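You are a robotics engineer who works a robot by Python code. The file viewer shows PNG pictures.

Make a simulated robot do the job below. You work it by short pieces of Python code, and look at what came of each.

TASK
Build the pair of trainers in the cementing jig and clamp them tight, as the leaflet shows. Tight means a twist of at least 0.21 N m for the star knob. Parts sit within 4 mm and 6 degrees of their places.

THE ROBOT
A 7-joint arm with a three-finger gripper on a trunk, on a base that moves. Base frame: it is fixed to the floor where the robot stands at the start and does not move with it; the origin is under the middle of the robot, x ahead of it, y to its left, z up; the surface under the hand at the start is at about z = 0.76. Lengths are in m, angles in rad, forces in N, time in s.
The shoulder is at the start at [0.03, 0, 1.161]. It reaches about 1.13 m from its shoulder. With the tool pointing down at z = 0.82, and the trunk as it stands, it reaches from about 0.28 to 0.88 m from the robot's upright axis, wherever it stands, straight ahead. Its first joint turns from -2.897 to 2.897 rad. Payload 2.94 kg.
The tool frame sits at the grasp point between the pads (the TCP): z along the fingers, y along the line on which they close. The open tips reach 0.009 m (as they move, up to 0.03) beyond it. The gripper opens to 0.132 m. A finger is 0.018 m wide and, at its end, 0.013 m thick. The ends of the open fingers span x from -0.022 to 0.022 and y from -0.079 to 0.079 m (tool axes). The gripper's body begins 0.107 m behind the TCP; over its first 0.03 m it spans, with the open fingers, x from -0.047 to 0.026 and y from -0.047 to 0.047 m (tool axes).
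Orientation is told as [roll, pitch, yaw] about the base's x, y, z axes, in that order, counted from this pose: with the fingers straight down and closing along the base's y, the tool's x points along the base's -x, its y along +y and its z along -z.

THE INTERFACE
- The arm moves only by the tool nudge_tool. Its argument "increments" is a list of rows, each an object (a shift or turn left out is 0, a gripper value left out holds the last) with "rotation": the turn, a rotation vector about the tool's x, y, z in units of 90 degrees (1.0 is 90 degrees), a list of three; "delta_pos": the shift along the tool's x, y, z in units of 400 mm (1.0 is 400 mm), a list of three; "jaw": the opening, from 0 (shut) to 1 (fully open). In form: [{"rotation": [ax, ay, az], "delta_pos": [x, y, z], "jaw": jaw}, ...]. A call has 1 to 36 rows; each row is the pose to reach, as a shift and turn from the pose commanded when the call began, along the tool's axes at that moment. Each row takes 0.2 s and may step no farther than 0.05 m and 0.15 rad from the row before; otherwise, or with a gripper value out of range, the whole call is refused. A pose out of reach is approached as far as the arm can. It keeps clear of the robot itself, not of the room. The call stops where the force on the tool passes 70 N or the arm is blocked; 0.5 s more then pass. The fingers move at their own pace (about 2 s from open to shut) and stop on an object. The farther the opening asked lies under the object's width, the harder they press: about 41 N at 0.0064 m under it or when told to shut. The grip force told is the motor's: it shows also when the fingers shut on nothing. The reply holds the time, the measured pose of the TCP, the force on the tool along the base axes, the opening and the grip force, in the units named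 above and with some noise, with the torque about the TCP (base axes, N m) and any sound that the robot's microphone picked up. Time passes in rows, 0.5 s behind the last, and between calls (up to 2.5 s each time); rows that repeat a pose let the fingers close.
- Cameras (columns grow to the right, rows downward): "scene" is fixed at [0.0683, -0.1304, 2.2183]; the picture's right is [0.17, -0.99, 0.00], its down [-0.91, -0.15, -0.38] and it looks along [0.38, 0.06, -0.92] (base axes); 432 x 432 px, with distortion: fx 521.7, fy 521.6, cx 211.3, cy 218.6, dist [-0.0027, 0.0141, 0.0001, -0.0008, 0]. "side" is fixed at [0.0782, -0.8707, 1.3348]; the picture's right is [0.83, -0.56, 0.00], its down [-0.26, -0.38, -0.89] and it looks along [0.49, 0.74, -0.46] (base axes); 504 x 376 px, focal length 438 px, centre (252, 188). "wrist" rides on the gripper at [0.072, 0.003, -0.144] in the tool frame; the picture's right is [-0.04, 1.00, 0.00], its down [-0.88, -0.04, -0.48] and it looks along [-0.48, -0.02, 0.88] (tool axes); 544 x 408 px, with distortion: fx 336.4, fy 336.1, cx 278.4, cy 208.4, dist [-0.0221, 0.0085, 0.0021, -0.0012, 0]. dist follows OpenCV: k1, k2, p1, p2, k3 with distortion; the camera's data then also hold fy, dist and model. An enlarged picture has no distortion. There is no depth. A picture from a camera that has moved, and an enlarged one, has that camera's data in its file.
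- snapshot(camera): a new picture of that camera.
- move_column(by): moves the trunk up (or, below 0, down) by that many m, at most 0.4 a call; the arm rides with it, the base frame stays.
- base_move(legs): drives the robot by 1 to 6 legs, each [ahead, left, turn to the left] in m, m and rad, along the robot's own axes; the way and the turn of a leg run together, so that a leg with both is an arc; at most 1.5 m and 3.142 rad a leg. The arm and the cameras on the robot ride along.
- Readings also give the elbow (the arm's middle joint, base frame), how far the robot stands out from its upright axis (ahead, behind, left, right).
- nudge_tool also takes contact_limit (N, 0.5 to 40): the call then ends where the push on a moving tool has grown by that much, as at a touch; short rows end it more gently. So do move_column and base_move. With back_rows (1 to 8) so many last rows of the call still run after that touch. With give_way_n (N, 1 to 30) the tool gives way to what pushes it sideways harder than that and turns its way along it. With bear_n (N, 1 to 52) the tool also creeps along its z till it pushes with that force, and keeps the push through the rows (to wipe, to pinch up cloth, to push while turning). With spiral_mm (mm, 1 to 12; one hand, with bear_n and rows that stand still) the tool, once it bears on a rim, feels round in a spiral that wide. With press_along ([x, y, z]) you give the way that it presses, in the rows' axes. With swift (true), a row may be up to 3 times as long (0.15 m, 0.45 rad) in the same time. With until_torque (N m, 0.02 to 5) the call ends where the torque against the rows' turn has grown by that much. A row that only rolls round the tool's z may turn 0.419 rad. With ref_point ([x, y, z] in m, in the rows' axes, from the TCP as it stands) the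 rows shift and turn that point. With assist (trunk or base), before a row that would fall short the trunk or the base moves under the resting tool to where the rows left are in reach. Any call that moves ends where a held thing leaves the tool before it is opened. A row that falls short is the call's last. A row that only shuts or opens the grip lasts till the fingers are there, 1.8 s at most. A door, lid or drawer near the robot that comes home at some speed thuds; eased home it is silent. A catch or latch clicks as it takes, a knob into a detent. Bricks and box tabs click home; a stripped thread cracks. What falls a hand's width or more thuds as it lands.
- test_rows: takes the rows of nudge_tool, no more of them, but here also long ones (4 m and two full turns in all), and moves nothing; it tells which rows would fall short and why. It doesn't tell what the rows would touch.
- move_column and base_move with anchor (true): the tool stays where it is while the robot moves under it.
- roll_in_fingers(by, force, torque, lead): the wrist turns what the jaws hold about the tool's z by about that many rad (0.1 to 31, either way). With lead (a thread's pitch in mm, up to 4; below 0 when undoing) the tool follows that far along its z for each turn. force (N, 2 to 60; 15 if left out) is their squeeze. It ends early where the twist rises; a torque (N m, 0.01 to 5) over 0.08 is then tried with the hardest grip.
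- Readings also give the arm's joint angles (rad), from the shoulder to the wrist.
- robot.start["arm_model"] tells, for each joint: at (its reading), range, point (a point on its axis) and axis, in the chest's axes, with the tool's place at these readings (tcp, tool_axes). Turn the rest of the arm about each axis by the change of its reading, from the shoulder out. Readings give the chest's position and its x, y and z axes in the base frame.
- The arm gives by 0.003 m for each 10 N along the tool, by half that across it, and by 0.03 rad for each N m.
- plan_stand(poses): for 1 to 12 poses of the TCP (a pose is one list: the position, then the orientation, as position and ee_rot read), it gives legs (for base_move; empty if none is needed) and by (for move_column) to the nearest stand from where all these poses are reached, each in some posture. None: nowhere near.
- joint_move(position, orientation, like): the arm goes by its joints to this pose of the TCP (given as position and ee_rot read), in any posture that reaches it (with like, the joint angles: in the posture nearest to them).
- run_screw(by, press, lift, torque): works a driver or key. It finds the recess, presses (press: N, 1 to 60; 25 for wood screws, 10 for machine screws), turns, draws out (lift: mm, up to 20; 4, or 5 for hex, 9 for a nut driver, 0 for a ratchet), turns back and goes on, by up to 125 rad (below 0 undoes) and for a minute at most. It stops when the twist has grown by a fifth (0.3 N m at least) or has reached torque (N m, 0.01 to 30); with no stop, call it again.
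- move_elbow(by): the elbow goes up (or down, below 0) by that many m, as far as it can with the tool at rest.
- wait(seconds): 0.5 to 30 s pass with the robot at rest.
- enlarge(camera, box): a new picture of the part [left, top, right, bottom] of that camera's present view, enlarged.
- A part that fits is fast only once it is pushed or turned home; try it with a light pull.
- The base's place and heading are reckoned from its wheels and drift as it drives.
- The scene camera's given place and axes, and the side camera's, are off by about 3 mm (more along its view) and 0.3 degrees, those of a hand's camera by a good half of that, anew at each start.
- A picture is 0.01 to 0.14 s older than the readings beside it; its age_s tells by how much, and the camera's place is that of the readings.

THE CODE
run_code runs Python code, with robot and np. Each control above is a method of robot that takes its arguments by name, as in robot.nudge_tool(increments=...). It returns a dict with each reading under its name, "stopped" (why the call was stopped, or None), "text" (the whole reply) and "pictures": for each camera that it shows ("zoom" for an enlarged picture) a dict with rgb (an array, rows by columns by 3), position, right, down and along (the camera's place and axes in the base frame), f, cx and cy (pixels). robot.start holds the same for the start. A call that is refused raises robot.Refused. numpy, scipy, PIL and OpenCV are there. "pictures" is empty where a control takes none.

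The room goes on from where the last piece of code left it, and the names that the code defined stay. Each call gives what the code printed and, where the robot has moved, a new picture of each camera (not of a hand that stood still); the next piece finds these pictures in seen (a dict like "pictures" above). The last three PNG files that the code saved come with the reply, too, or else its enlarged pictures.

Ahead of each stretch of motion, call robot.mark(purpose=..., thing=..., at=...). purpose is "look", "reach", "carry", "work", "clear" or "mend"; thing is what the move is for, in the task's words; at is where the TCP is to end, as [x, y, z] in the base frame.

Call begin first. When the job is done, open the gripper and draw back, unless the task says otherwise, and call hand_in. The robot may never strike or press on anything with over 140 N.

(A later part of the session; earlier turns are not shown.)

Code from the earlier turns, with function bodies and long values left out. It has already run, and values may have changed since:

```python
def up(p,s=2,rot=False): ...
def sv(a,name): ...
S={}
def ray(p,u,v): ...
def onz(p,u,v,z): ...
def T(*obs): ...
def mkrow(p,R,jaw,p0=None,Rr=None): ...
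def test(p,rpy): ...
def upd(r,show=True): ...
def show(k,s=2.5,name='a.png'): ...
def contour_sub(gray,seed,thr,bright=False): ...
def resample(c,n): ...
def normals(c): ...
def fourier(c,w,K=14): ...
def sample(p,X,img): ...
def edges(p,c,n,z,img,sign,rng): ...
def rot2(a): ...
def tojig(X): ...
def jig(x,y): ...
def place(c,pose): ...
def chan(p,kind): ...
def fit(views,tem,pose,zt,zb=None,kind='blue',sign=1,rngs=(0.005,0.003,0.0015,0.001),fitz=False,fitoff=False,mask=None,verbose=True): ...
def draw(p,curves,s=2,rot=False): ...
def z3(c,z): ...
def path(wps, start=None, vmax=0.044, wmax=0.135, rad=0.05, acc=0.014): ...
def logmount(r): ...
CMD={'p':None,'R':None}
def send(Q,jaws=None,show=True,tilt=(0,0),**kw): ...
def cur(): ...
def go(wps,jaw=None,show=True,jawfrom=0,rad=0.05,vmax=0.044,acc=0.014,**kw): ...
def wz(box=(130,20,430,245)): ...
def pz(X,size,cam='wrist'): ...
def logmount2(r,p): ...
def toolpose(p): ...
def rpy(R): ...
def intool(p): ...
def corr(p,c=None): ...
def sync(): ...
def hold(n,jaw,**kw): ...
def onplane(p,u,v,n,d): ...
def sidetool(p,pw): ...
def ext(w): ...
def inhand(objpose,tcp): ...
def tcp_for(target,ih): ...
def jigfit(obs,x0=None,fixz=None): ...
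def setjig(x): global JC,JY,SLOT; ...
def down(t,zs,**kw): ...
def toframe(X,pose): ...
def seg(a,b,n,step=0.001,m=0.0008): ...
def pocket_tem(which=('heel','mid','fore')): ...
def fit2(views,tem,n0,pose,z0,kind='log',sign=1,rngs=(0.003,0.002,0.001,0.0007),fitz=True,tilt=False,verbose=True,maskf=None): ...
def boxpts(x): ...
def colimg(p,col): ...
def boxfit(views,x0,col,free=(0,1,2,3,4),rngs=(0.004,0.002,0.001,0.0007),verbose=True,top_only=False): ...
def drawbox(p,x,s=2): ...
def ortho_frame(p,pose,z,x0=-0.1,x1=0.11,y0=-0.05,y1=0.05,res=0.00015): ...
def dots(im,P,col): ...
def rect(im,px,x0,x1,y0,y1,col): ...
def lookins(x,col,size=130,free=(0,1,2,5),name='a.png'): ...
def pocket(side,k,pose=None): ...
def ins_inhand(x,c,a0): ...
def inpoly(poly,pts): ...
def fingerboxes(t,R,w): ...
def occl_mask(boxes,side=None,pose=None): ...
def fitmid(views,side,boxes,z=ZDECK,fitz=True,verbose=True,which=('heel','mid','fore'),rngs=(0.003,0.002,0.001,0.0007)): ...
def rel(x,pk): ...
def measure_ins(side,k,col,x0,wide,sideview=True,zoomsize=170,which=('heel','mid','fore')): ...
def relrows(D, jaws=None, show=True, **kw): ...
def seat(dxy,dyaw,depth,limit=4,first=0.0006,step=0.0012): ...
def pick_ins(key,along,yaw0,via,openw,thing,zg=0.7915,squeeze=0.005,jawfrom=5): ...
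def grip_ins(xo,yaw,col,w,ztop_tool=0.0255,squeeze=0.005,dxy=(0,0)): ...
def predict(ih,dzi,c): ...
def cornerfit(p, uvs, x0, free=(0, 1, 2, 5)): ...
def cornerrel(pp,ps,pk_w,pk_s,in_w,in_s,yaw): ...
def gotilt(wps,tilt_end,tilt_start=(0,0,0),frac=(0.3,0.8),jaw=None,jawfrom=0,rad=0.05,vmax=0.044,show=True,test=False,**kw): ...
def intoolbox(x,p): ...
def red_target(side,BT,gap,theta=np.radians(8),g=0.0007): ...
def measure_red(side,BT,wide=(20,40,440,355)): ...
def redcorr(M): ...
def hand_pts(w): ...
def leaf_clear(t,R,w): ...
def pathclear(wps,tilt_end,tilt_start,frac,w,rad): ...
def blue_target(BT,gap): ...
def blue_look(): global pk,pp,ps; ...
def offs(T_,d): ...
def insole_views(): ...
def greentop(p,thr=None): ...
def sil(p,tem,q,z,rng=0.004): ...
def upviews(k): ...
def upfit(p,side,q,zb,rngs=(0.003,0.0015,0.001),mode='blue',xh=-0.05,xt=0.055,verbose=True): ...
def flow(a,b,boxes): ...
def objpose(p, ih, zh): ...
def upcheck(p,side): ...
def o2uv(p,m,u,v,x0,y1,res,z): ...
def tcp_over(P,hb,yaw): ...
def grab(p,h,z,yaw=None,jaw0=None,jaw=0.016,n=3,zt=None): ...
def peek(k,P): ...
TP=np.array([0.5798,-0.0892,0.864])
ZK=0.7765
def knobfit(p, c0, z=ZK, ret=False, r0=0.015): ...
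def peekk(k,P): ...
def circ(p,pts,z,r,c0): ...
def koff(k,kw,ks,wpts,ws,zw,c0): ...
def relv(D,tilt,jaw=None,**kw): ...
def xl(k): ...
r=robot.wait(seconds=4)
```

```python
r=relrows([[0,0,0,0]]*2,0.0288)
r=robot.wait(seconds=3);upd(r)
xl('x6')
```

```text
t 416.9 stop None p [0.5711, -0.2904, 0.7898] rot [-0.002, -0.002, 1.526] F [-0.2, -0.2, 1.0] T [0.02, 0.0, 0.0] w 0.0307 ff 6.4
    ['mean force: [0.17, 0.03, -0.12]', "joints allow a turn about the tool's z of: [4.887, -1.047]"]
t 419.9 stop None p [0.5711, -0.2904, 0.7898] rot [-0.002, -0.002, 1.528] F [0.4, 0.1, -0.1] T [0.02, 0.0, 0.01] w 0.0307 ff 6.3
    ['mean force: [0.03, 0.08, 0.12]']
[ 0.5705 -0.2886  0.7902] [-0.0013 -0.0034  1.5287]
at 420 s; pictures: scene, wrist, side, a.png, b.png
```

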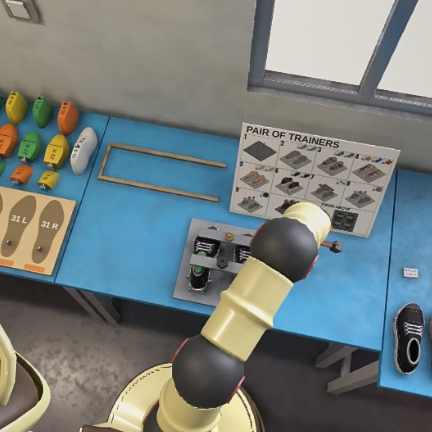

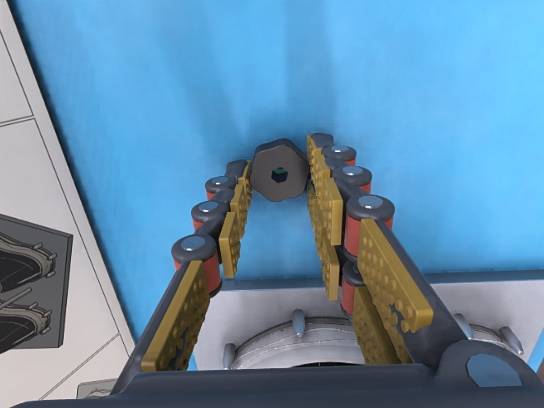

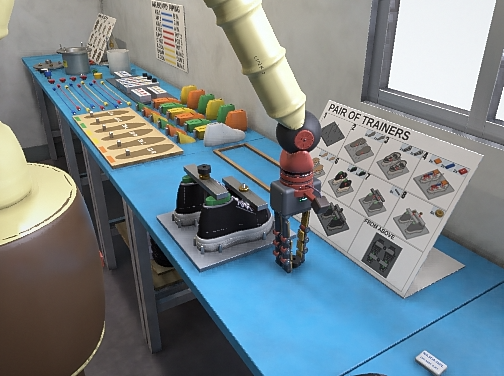

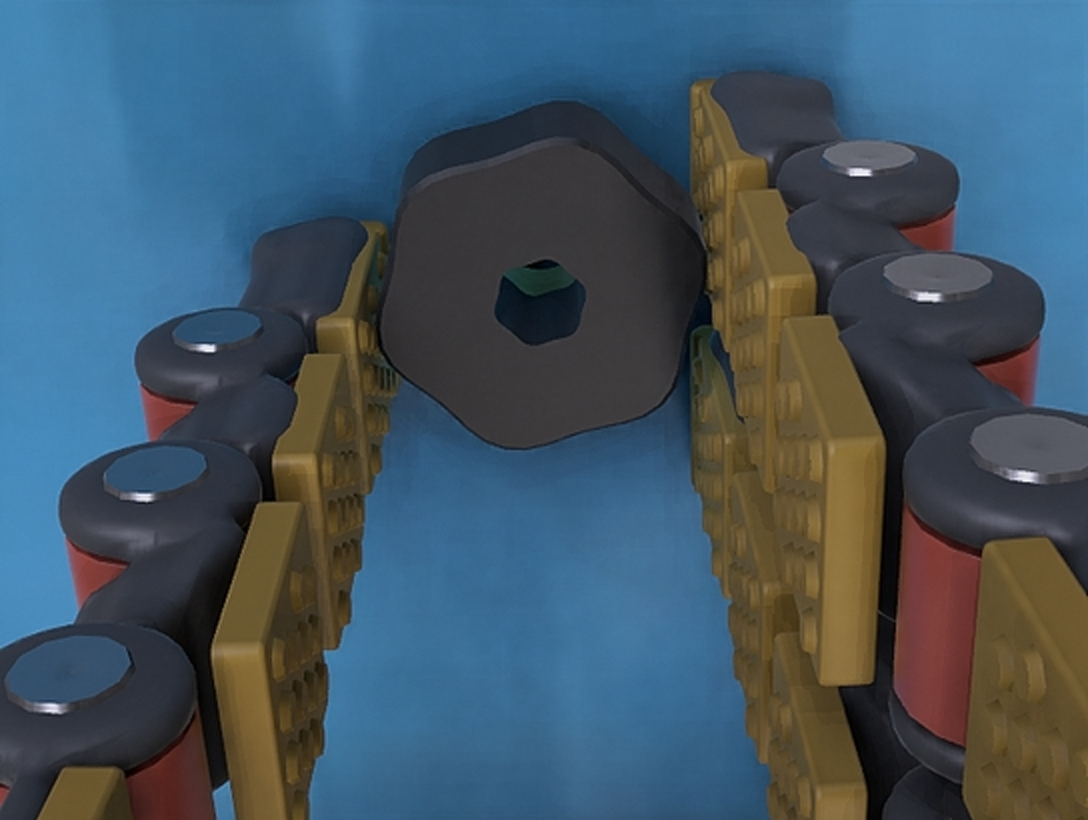

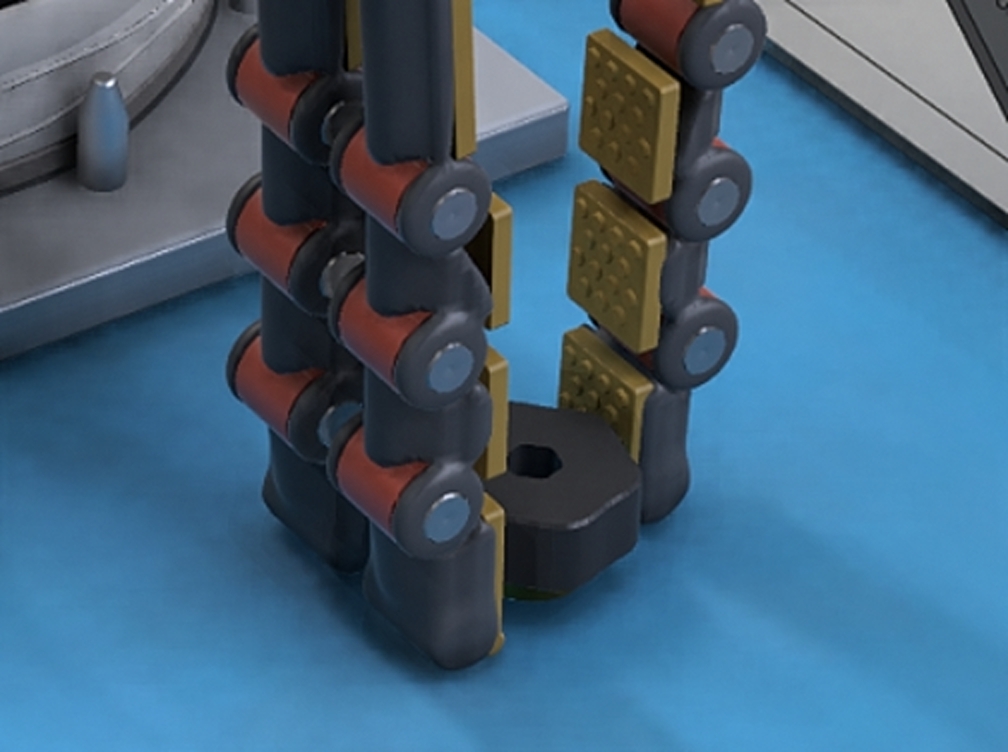

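```python
print(T((S['x6'],540/2,302/2),(S['x6s'],535/2,461/2)))
S['x7']=corr(wz((230,135,330,210)));kc,ka=knobfit(S['x7'],onz(S['x6'],270,151,ZK))
p=S['x7'];print(p['R'].T@(np.r_[kc,ZK]-p['tcp']),ka+np.pi/3)
sv(up(S['x7'],2),'a.png')
```

```text
(array([ 0.5705, -0.2947,  0.7758]), array([0.2822, 0.2822]))
knob [ 0.5701 -0.2951] r 0.0154 amp 0.0007 ang 0.232 rms 0.15
[0.0065 0.0001 0.0137] 1.2794551670671441
at 420 s; pictures: a.png
```

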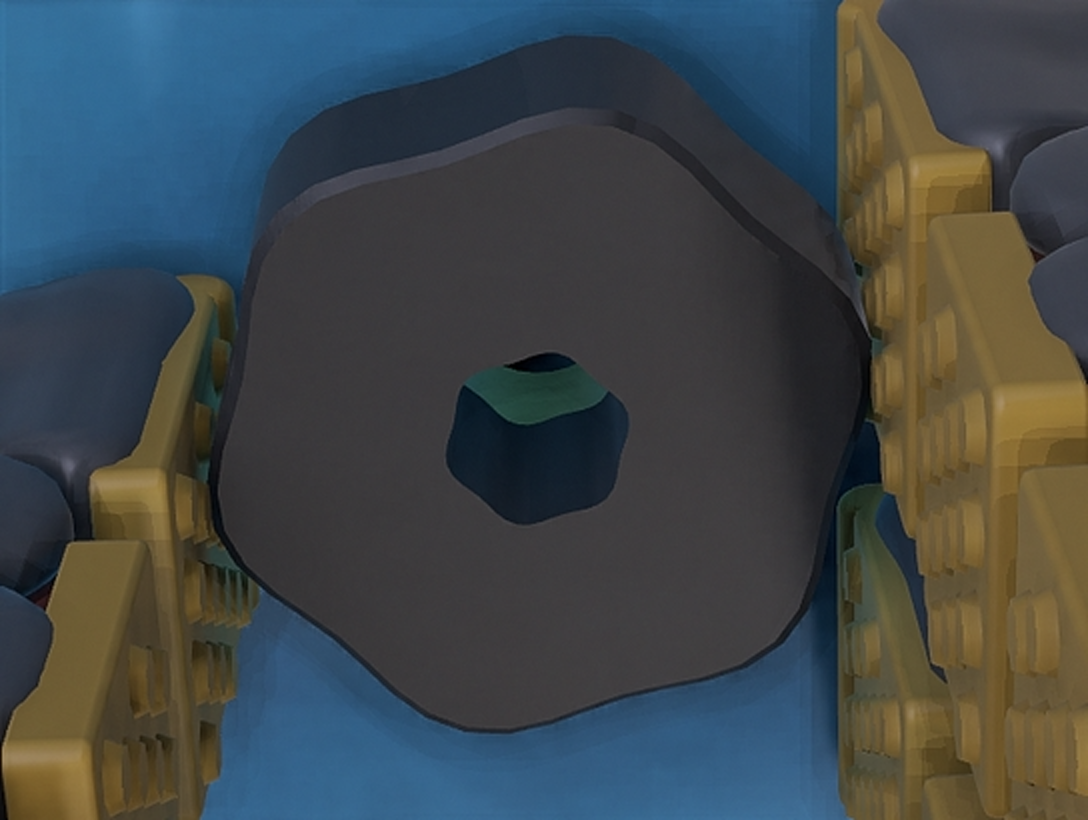

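```python
robot.mark(purpose='mend',thing='star knob',at=[0.5701,-0.2951,0.797])
p=S['x7'];c=np.r_[p['tcp'],rpy(p['R'])[2]];d=[kc[0]-c[0],kc[1]-c[1],0.797-0.790,1.279-c[3]]
rows=[[0,0,0,0]]+[list(np.array(d)*s) for s in(0.35,0.75,1)]+[d]*3
r=relrows(rows,[0.041]*4+[0.0255]*3)
S['k13']=corr(wz((230,135,330,210)));kc,ka=knobfit(S['k13'],kc);p=S['k13'];HB=p['R'].T@(np.r_[kc,ZK]-p['tcp']);print(HB)
S['k13s']=pz([0.57,-0.295,0.778],50,'side')
sv(up(S['k13'],2),'a.png');sv(up(S['k13s'],2),'b.png')
```

```text
t 423.4 stop None p [0.5716, -0.2964, 0.7959] rot [0.002, -0.004, 1.282] F [-1.0, -0.7, 0.6] T [0.03, 0.01, 0.01] w 0.0307 ff 23.3
    ['mean force: [-0.1, -0.01, 0.01]', "joints allow a turn about the tool's z of: [4.712, -1.222]"]
knob [ 0.5702 -0.2936] r 0.0153 amp 0.0008 ang 0.227 rms 0.09
[-0.0011  0.0006  0.0212]
at 423 s; pictures: scene, wrist, side, a.png, b.png
```

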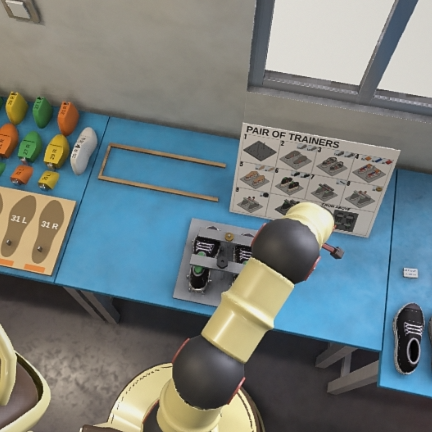

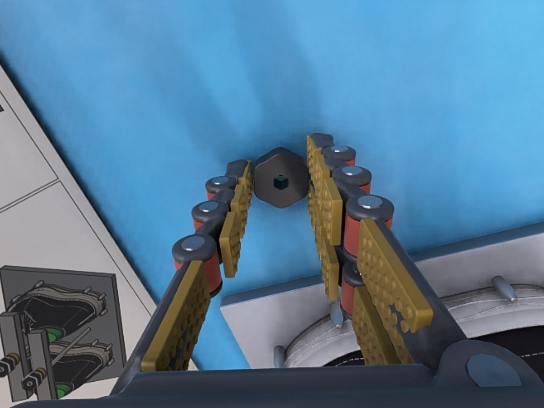

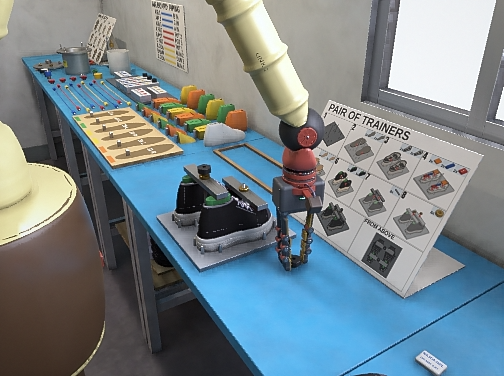

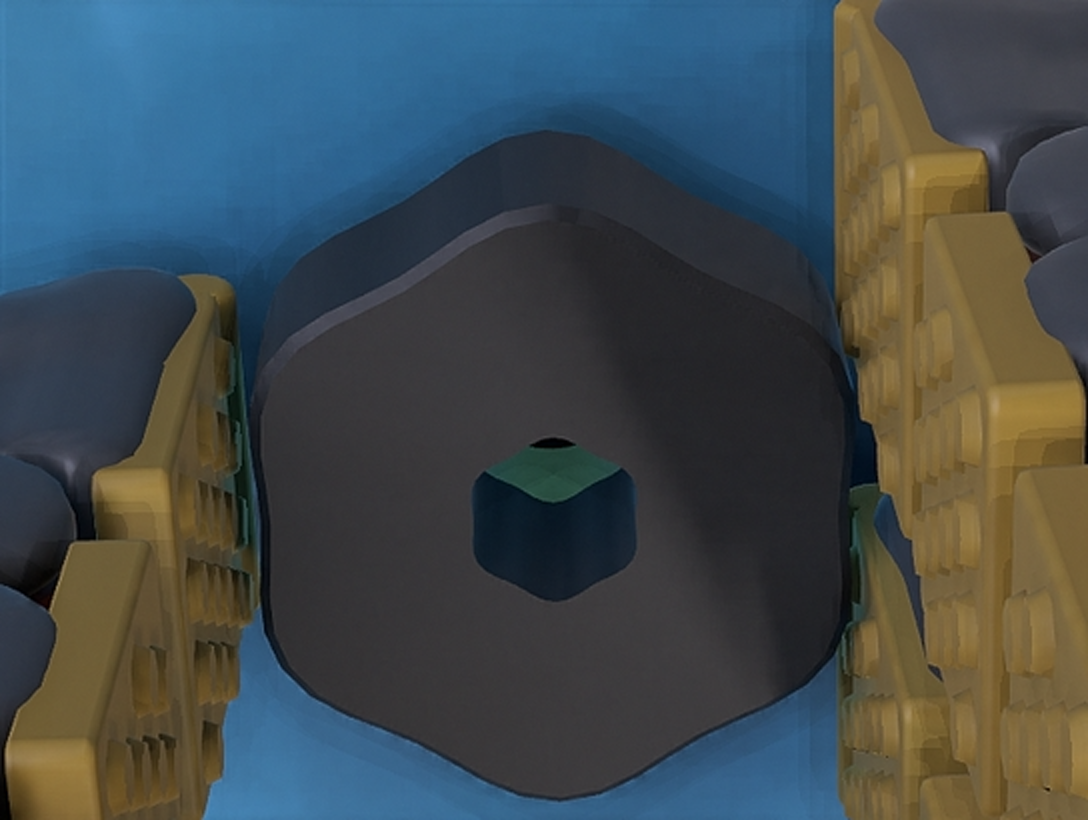

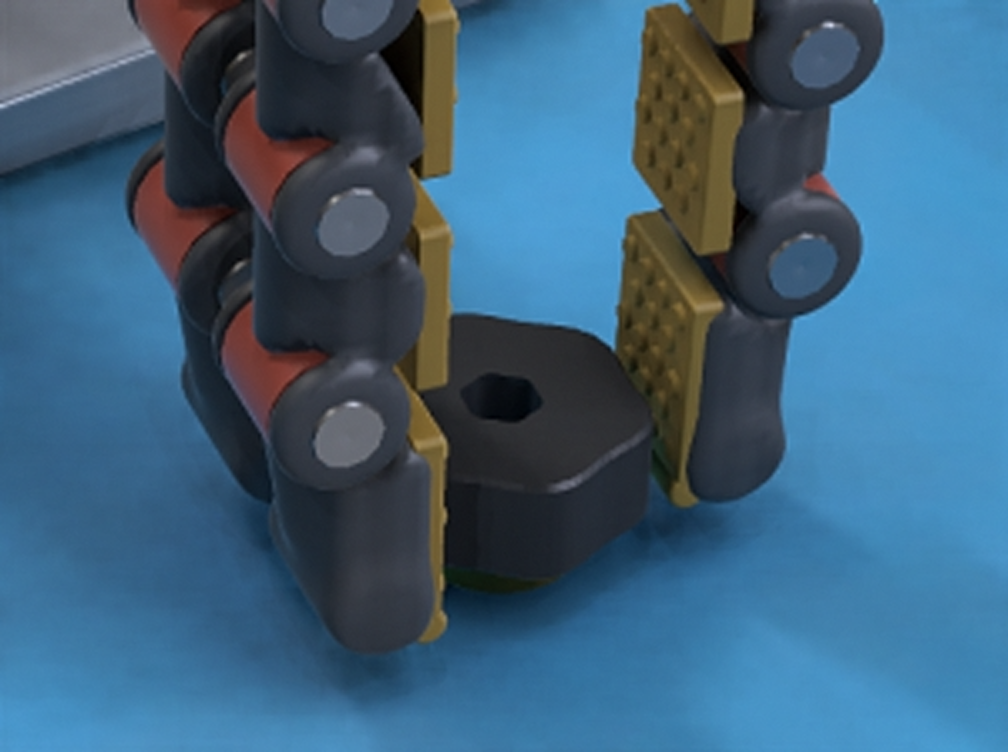

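```python
yk=1.28;t=np.array([0.5801,-0.0892]);zh=0.907
c=sync()
robot.mark(purpose='carry',thing='star knob',at=[t[0],t[1],0.899])
wps=[(c[0],c[1],0.922,yk),(t[0],t[1],0.922,yk),(t[0],t[1],zh,yk)]
r=go(wps,rad=[0.06,0.012])
peekk('k14',TP)
```

```text
t 426.6 stop None p [0.5812, -0.0895, 0.9054] rot [-0.004, 0.003, 1.282] F [0.0, 0.5, 0.3] T [-0.03, 0.01, 0.03] w 0.0307 ff 23.6
    ["joints allow a turn about the tool's z of: [4.189, -1.571]"]
[ 0.5815 -0.0895  0.9057] [-0.0003  0.0043  1.2818]
at 427 s; pictures: scene, wrist, side, a.png, b.png
```

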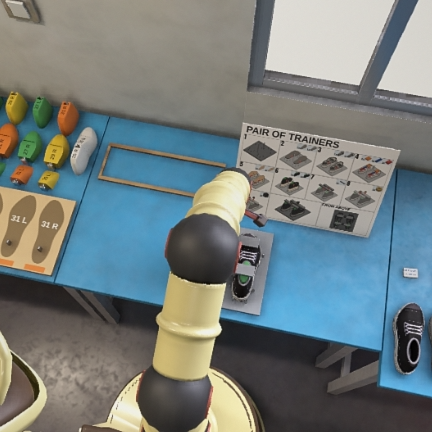

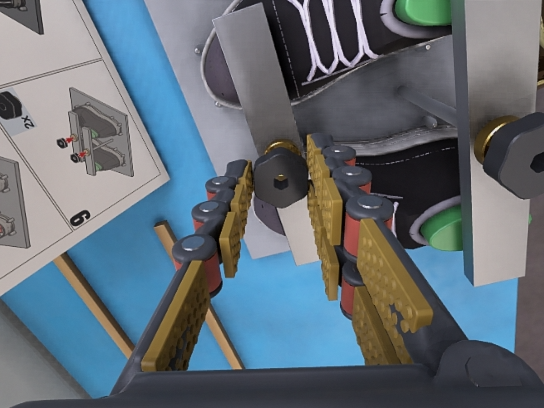

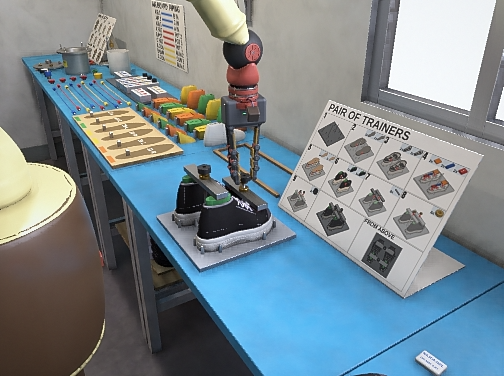

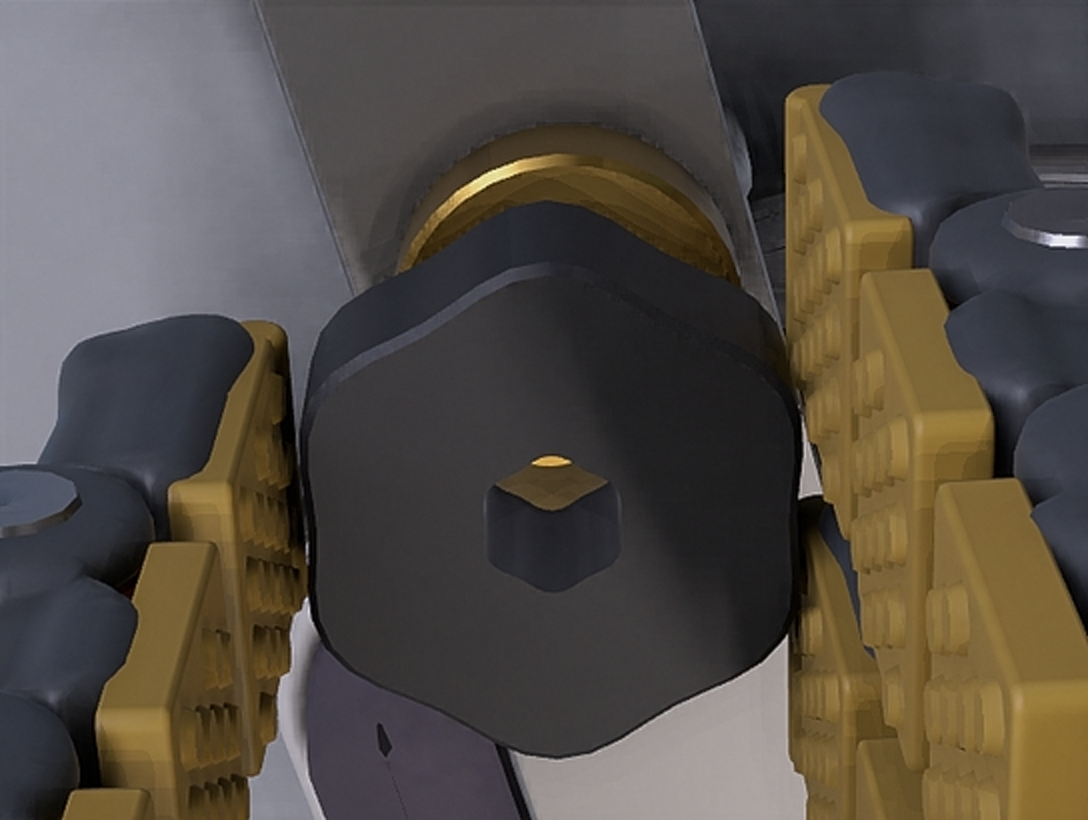

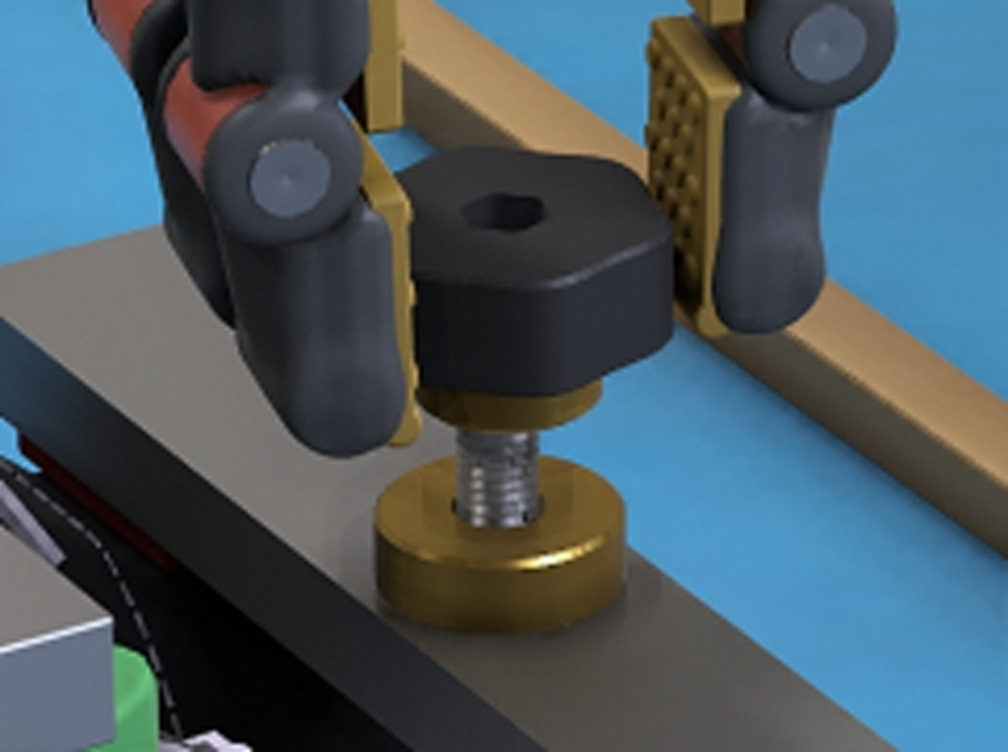

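```python
d=koff('k14',(553,524),(505,212),[(398,270),(420,224),(480,174),(562,153),(640,168),(700,213),(738,280)],(500,508),0.8545,TP)
```

```text
circ res [-0.06  0.07  0.01 -0.01  0.01 -0.08  0.06]
washer [ 0.5794 -0.0883  0.8545] [0.8523 0.8523] knob [ 0.5806 -0.0878  0.8851] [0.8753 0.8753] d [ -1.21  -0.5  -30.69]
at 427 s; pictures: none, as the robot has not moved
```

```python
D=[[-0.0013,-0.0001,-z] for z in (0.0006,0.002,0.0035,0.005,0.0065,0.008,0.0095,0.011)]
r=relv(D,(0.002,-0.0035),contact_limit=5)
peekk('k15',TP)
```

```text
t 428.4 stop stopped in row 7: the force on the tool changed by as much as was asked; the commanded pose now lies on the row's line, as far along as the tool got p [0.5805, -0.0901, 0.8995] rot [-0.004, 0.003, 1.282] F [0.1, 1.4, -1.1] T [0.03, -0.02, -0.01] w 0.0307 ff 24.4
    ["joints allow a turn about the tool's z of: [4.189, -1.571]", "stopped in row 7: the force on the tool changed by as much as was asked; the commanded pose now lies on the row's line, as far along as the tool got"]
[ 0.5791 -0.0898  0.8981] [-0.0006  0.0041  1.2812]
at 428 s; pictures: scene, wrist, side, a.png, b.png
```

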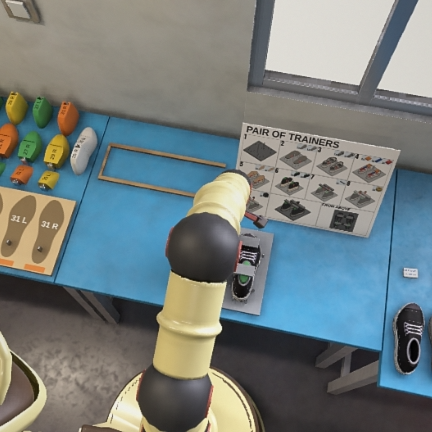

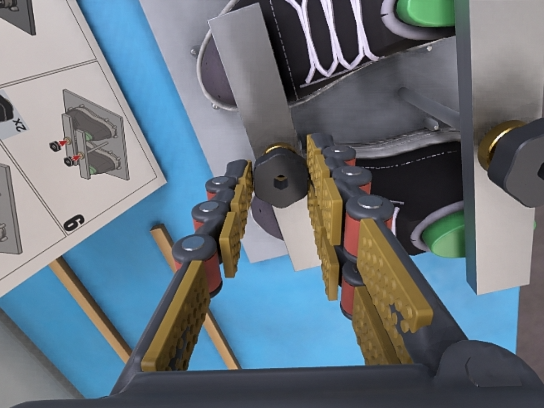

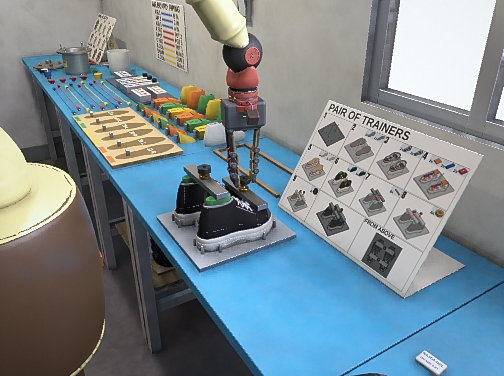

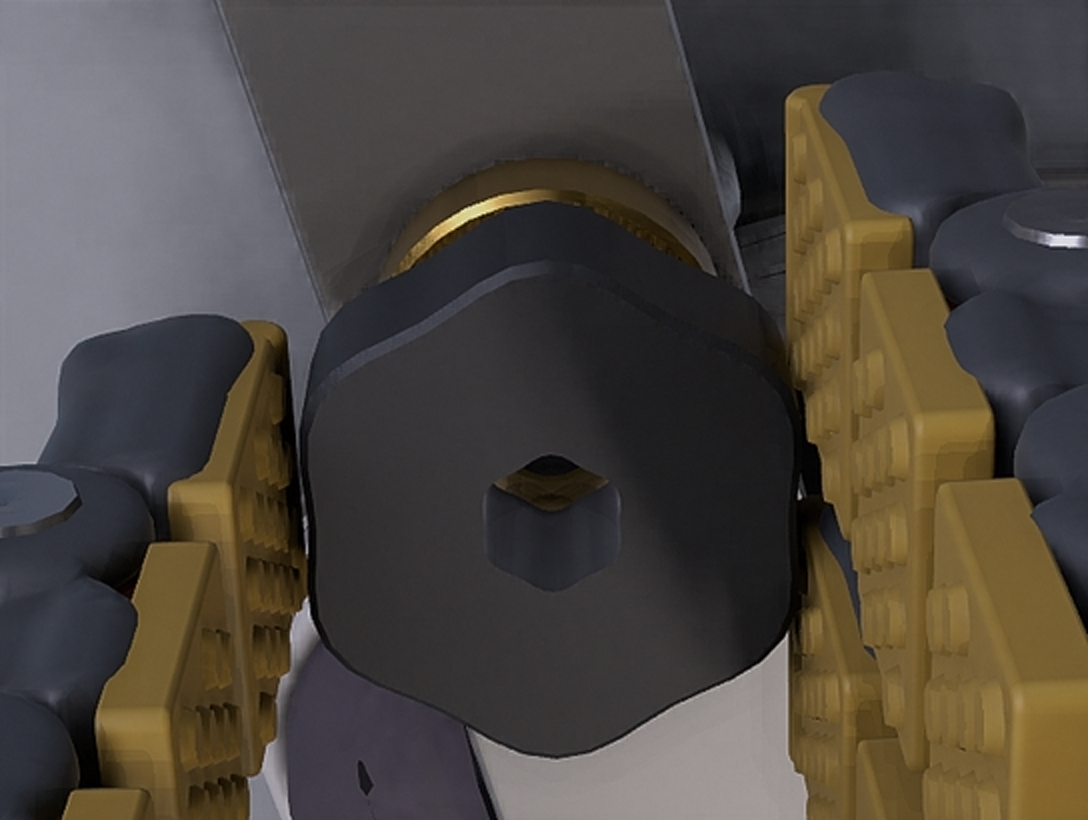

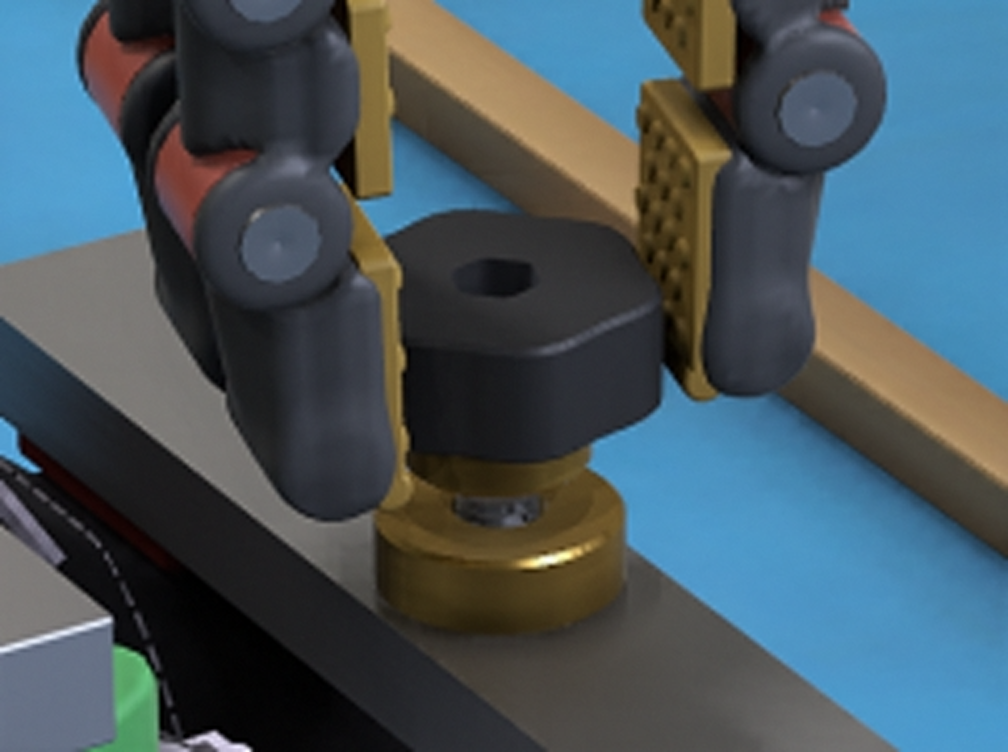

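```python
robot.mark(purpose='work',thing='star knob',at=[0.58,-0.089,0.894])
r=robot.roll_in_fingers(by=31,force=15,torque=0.3,lead=1.25);upd(r)
peekk('k16',TP)
```

```text
t 490.9 stop None p [0.5778, -0.0891, 0.8967] rot [-0.002, 0.007, -2.568] F [-0.8, 0.0, 0.6] T [0.0, 0.02, -0.04] w 0.0455 ff 0.0
    ['mean force: [0.06, 0.06, -0.13]', 'fingers rolled: 19.548', 'strokes: 7']
[ 0.5789 -0.0879  0.8974] [-0.0011  0.0068 -2.5665]
at 491 s; pictures: scene, wrist, side, a.png, b.png
```

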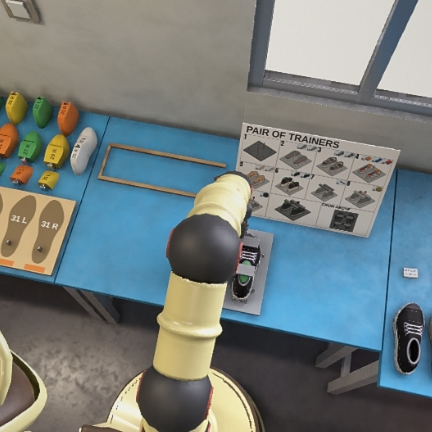

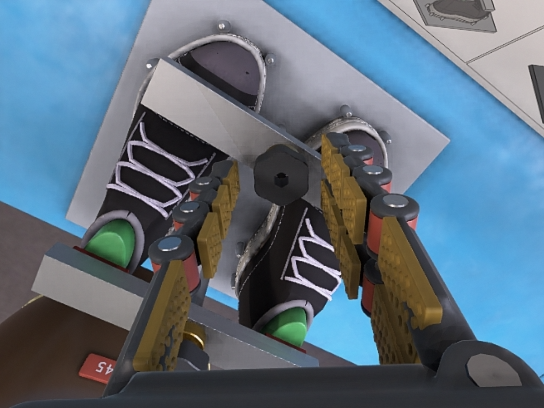

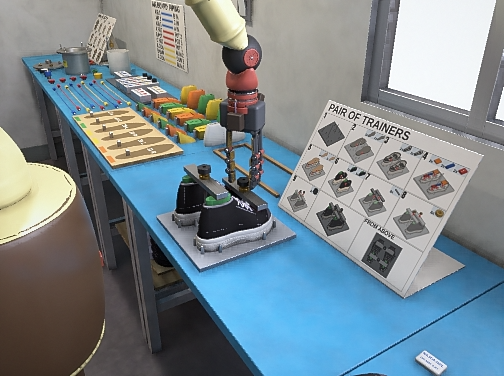

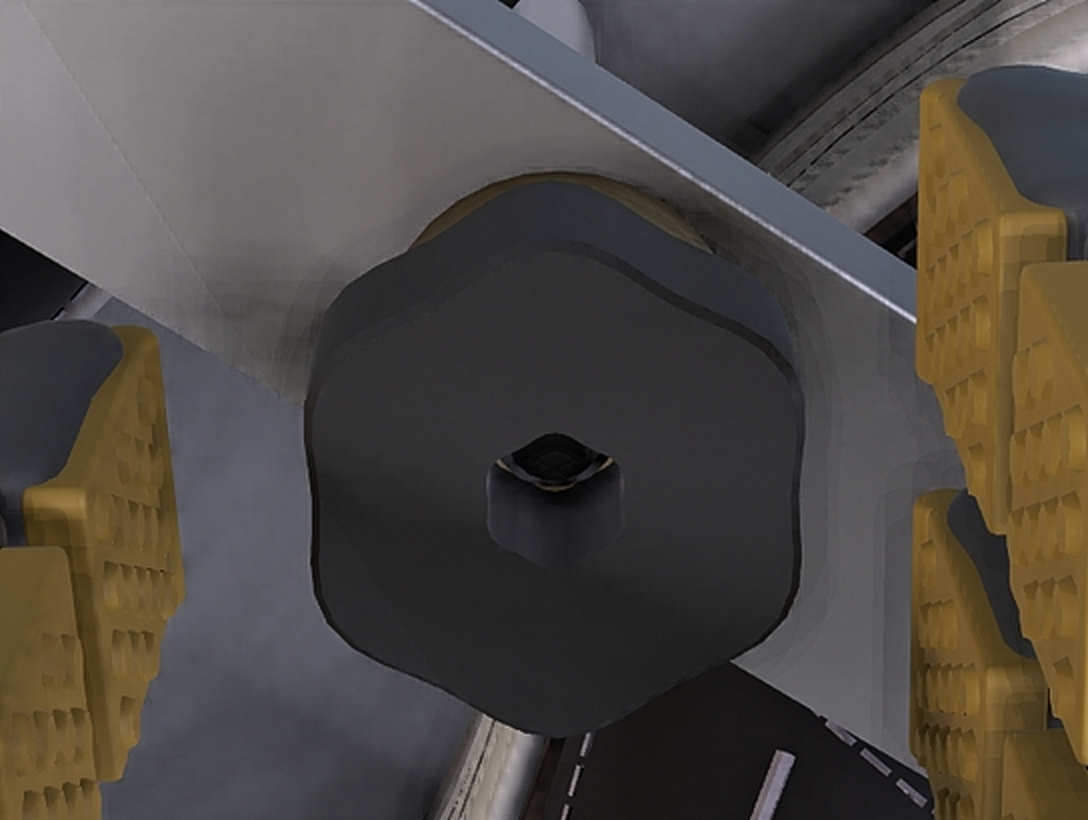

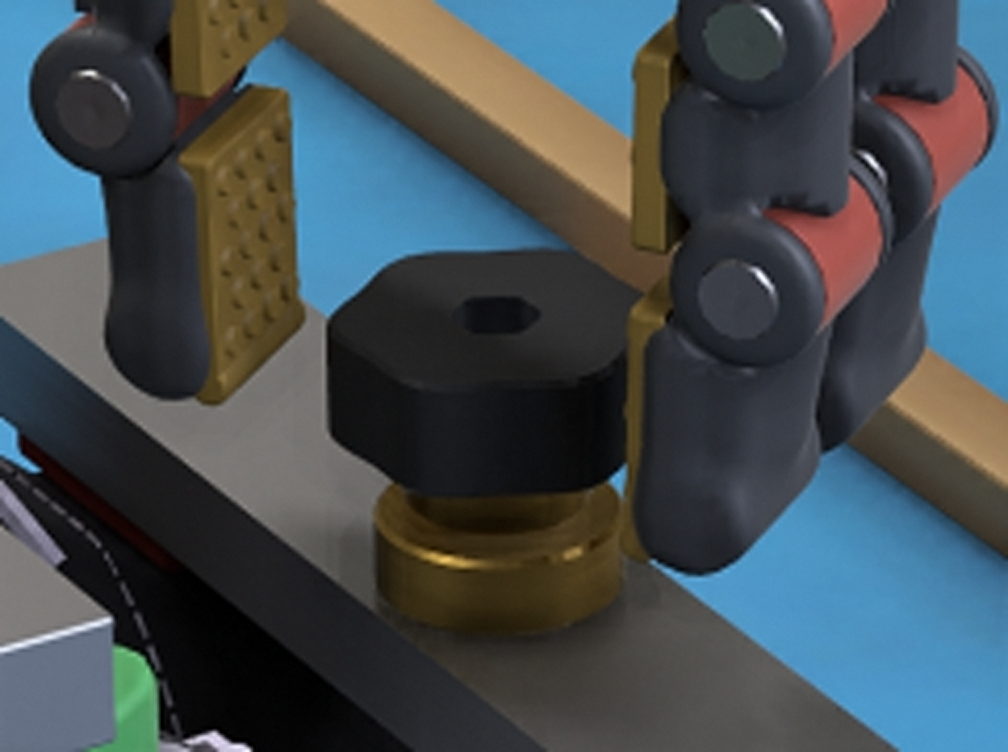

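```python
r=robot.roll_in_fingers(by=16,force=15,torque=0.3,lead=1.25);upd(r)
peekk('k17',TP)
```

```text
t 525.6 stop the twist at the wrist rose to the torque asked for p [0.5807, -0.0893, 0.8942] rot [-0.007, -0.008, -1.28] F [-0.5, 0.0, -0.2] T [0.01, 0.02, -0.04] w 0.0455 ff 0.1
    ['mean force: [-0.42, 0.73, -0.26]', 'fingers rolled: 5.393', 'strokes: 4', 'stopped: the twist at the wrist rose to the torque asked for']
[ 0.5789 -0.0891  0.8946] [-0.0062 -0.0071 -1.2814]
at 526 s; pictures: scene, wrist, side, a.png, b.png
```

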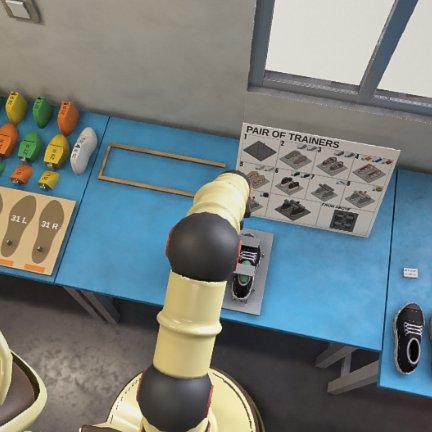

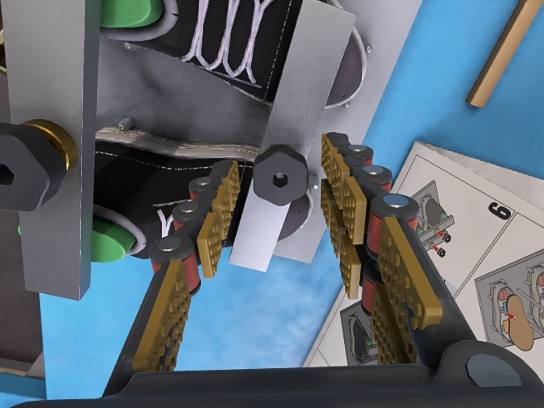

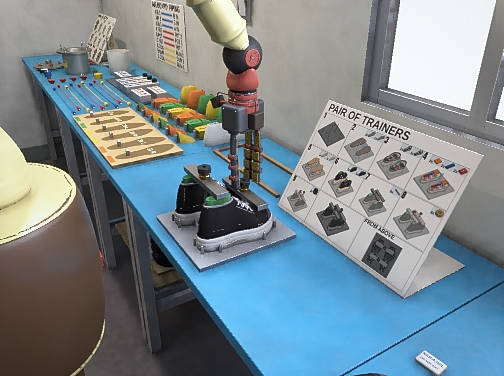

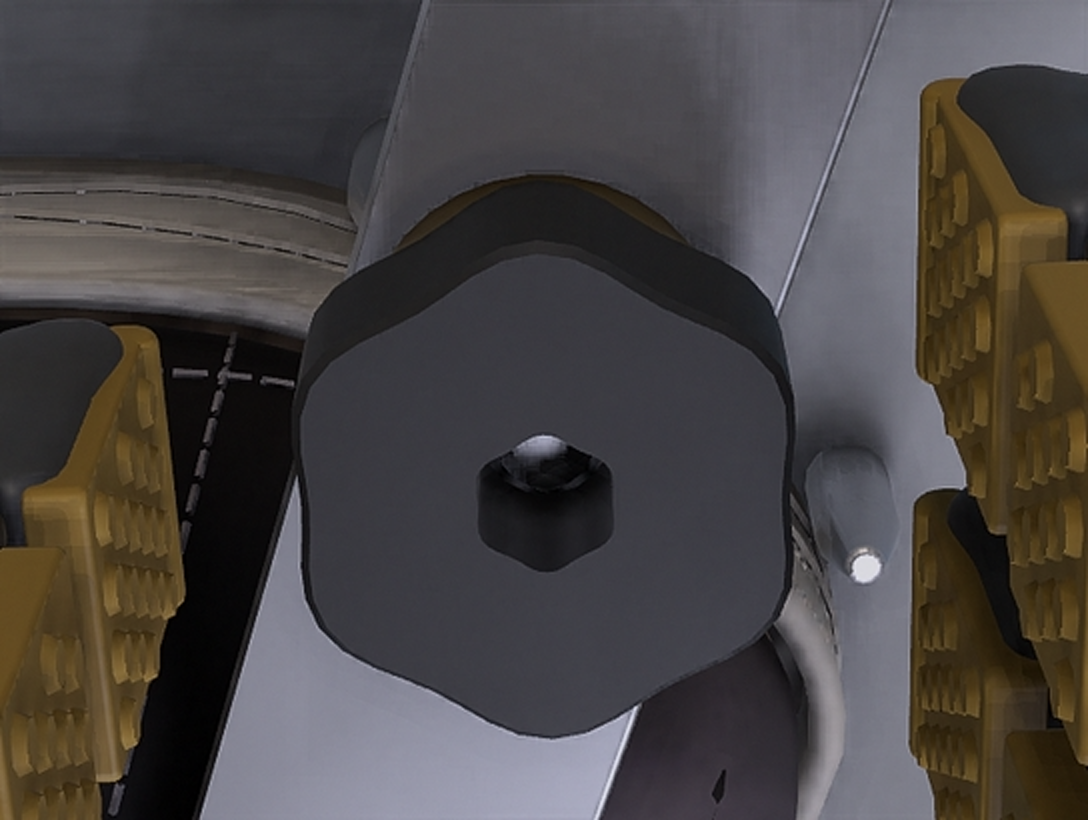

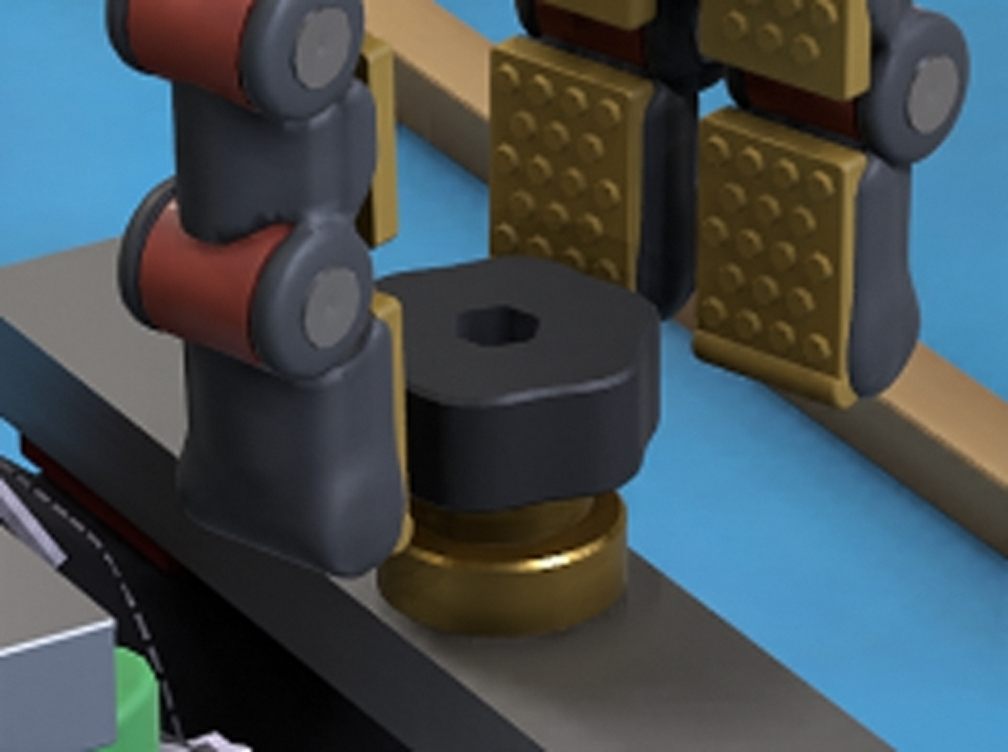

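```python
def zaxis(p,u,v,xy):
    d=ray(p,u/2,v/2);o=p['position'];s=((xy-o[:2])@d[:2])/(d[:2]@d[:2]);return o[2]+s*d[2]
hxy=np.array([0.4784,-0.085]);txy=np.array([0.5787,-0.0889])
print('heel tip',zaxis(S['k5s'],489,392,hxy),'washer',zaxis(S['k5s'],494,491,hxy+[0,0.0005]),'knob',zaxis(S['k9s'],483,297,hxy))
print('toe tip',zaxis(S['w12s'],497,414,txy),'washer',zaxis(S['w12s'],500,508,txy+[0,-0.0004]),'knob',zaxis(S['k17s'],498,326,txy))
a=pz([0.5787,-0.0889,0.86],24,'side');b=pz([0.4784,-0.085,0.918],26,'side')
sv(np.hstack([up(a,2)[:,100:-100],up(b,2)[:,100:-100]]),'a.png')
S['hk']=pz([0.479,-0.085,0.915],110);sv(up(S['hk'],2),'b.png')
```

```text
heel tip 0.9233671422450148 washer 0.9135083278670584 knob 0.9325468538187258
toe tip 0.8650278227522241 washer 0.8551937440800924 knob 0.8743135586805466
at 526 s; pictures: a.png, b.png
```

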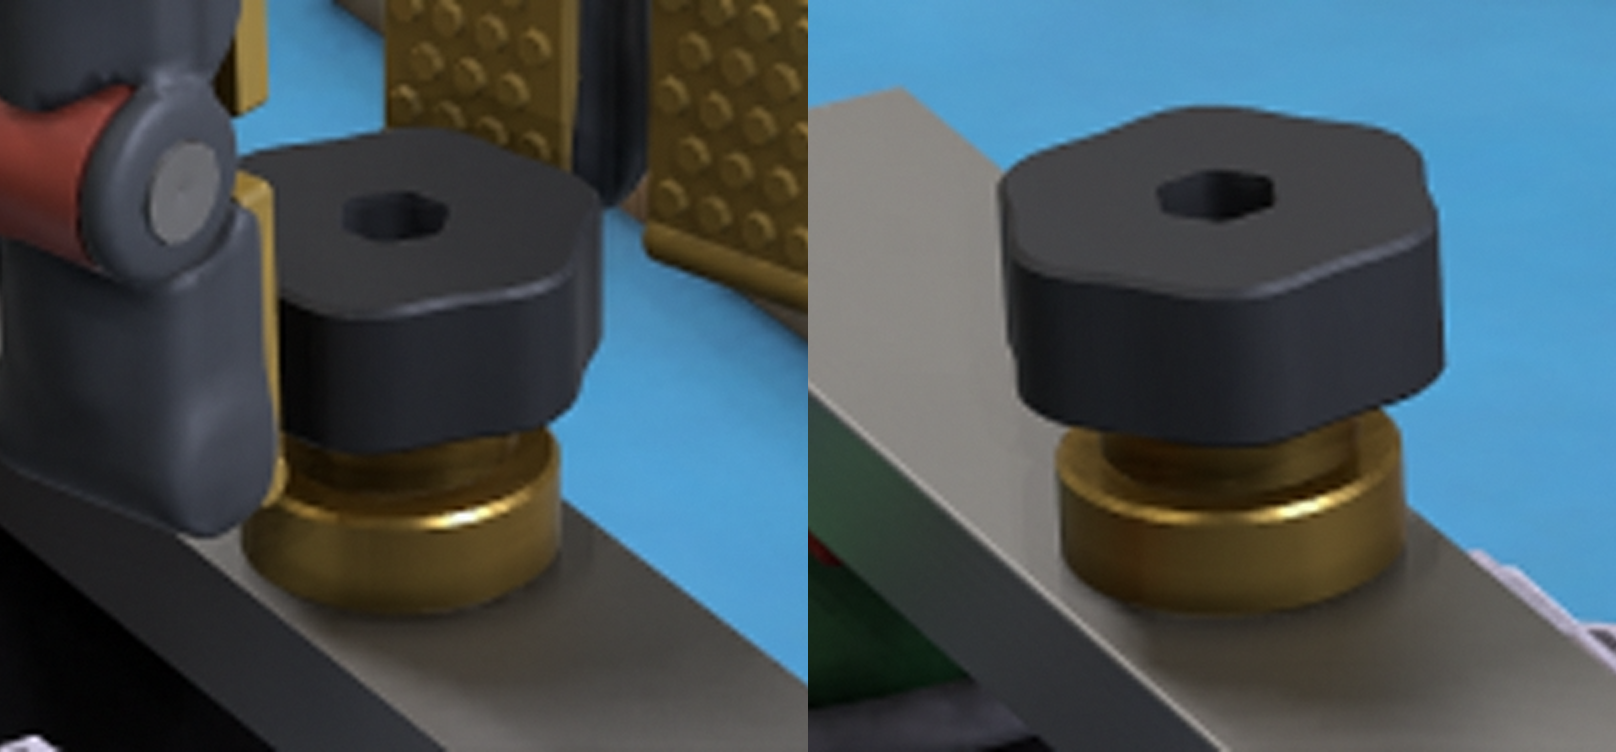

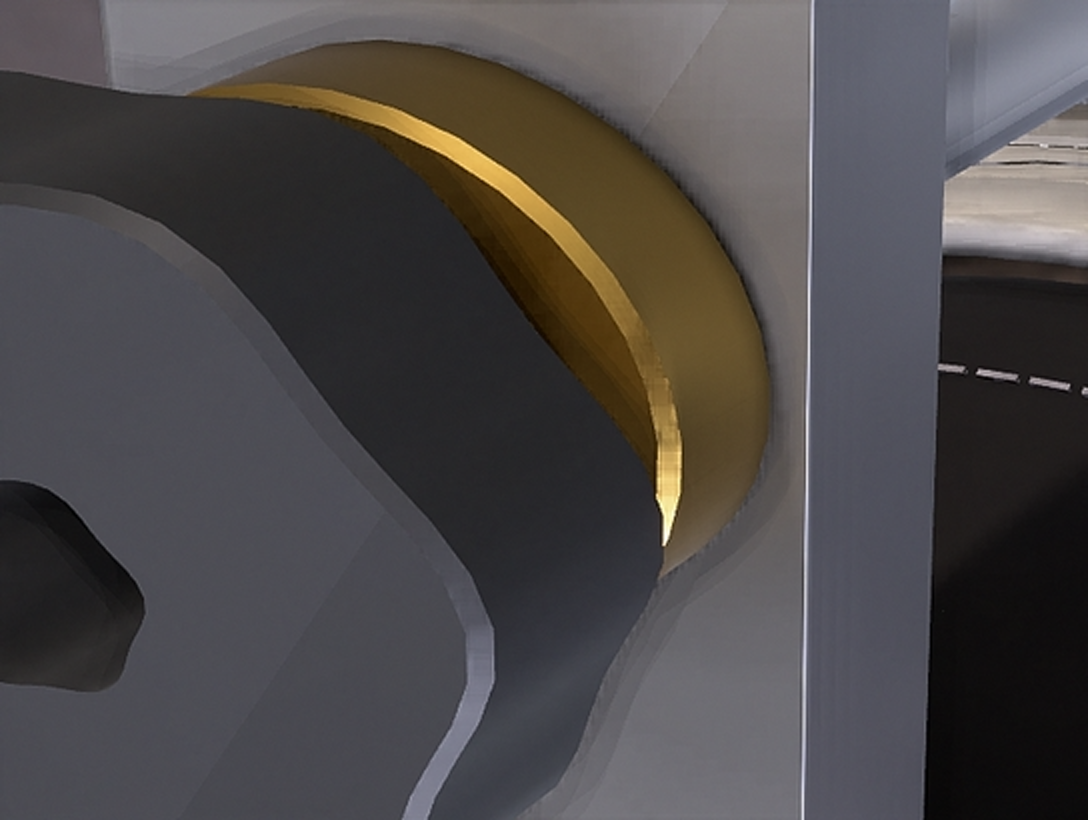

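```python
CMD['yaw']=-1.28;c=sync()
robot.mark(purpose='reach',thing='star knob',at=[0.4798,-0.0855,0.9515])
yk=0.128-np.pi/3
wps=[(c[0],c[1],0.978,c[5]+0.1),(0.4798,-0.0855,0.978,yk),(0.4798,-0.0855,0.952,yk)]
r=go(wps,rad=[0.035,0.012])
S['k18']=corr(wz((230,135,330,210)));p=S['k18']
kc,ka=knobfit(p,[0.4795,-0.0855],z=0.9318);print(p['R'].T@(np.r_[kc,0.9318]-p['tcp']),ka,rpy(p['R']))
sv(up(p,2),'a.png')
```

```text
t 527.6 stop None p [0.4809, -0.0874, 0.9517] rot [0.006, 0.001, -0.914] F [0.5, -0.4, -0.1] T [0.02, 0.0, 0.0] w 0.0455 ff 0.0
    ["joints allow a turn about the tool's z of: [2.094, -3.84]"]
knob [ 0.4793 -0.0848] r 0.0151 amp 0.0008 ang 0.128 rms 0.02
[0.0015 0.0001 0.0199] 0.12782798073395493 [ 0.007   0.0032 -0.9127]
at 528 s; pictures: scene, wrist, side, a.png
```

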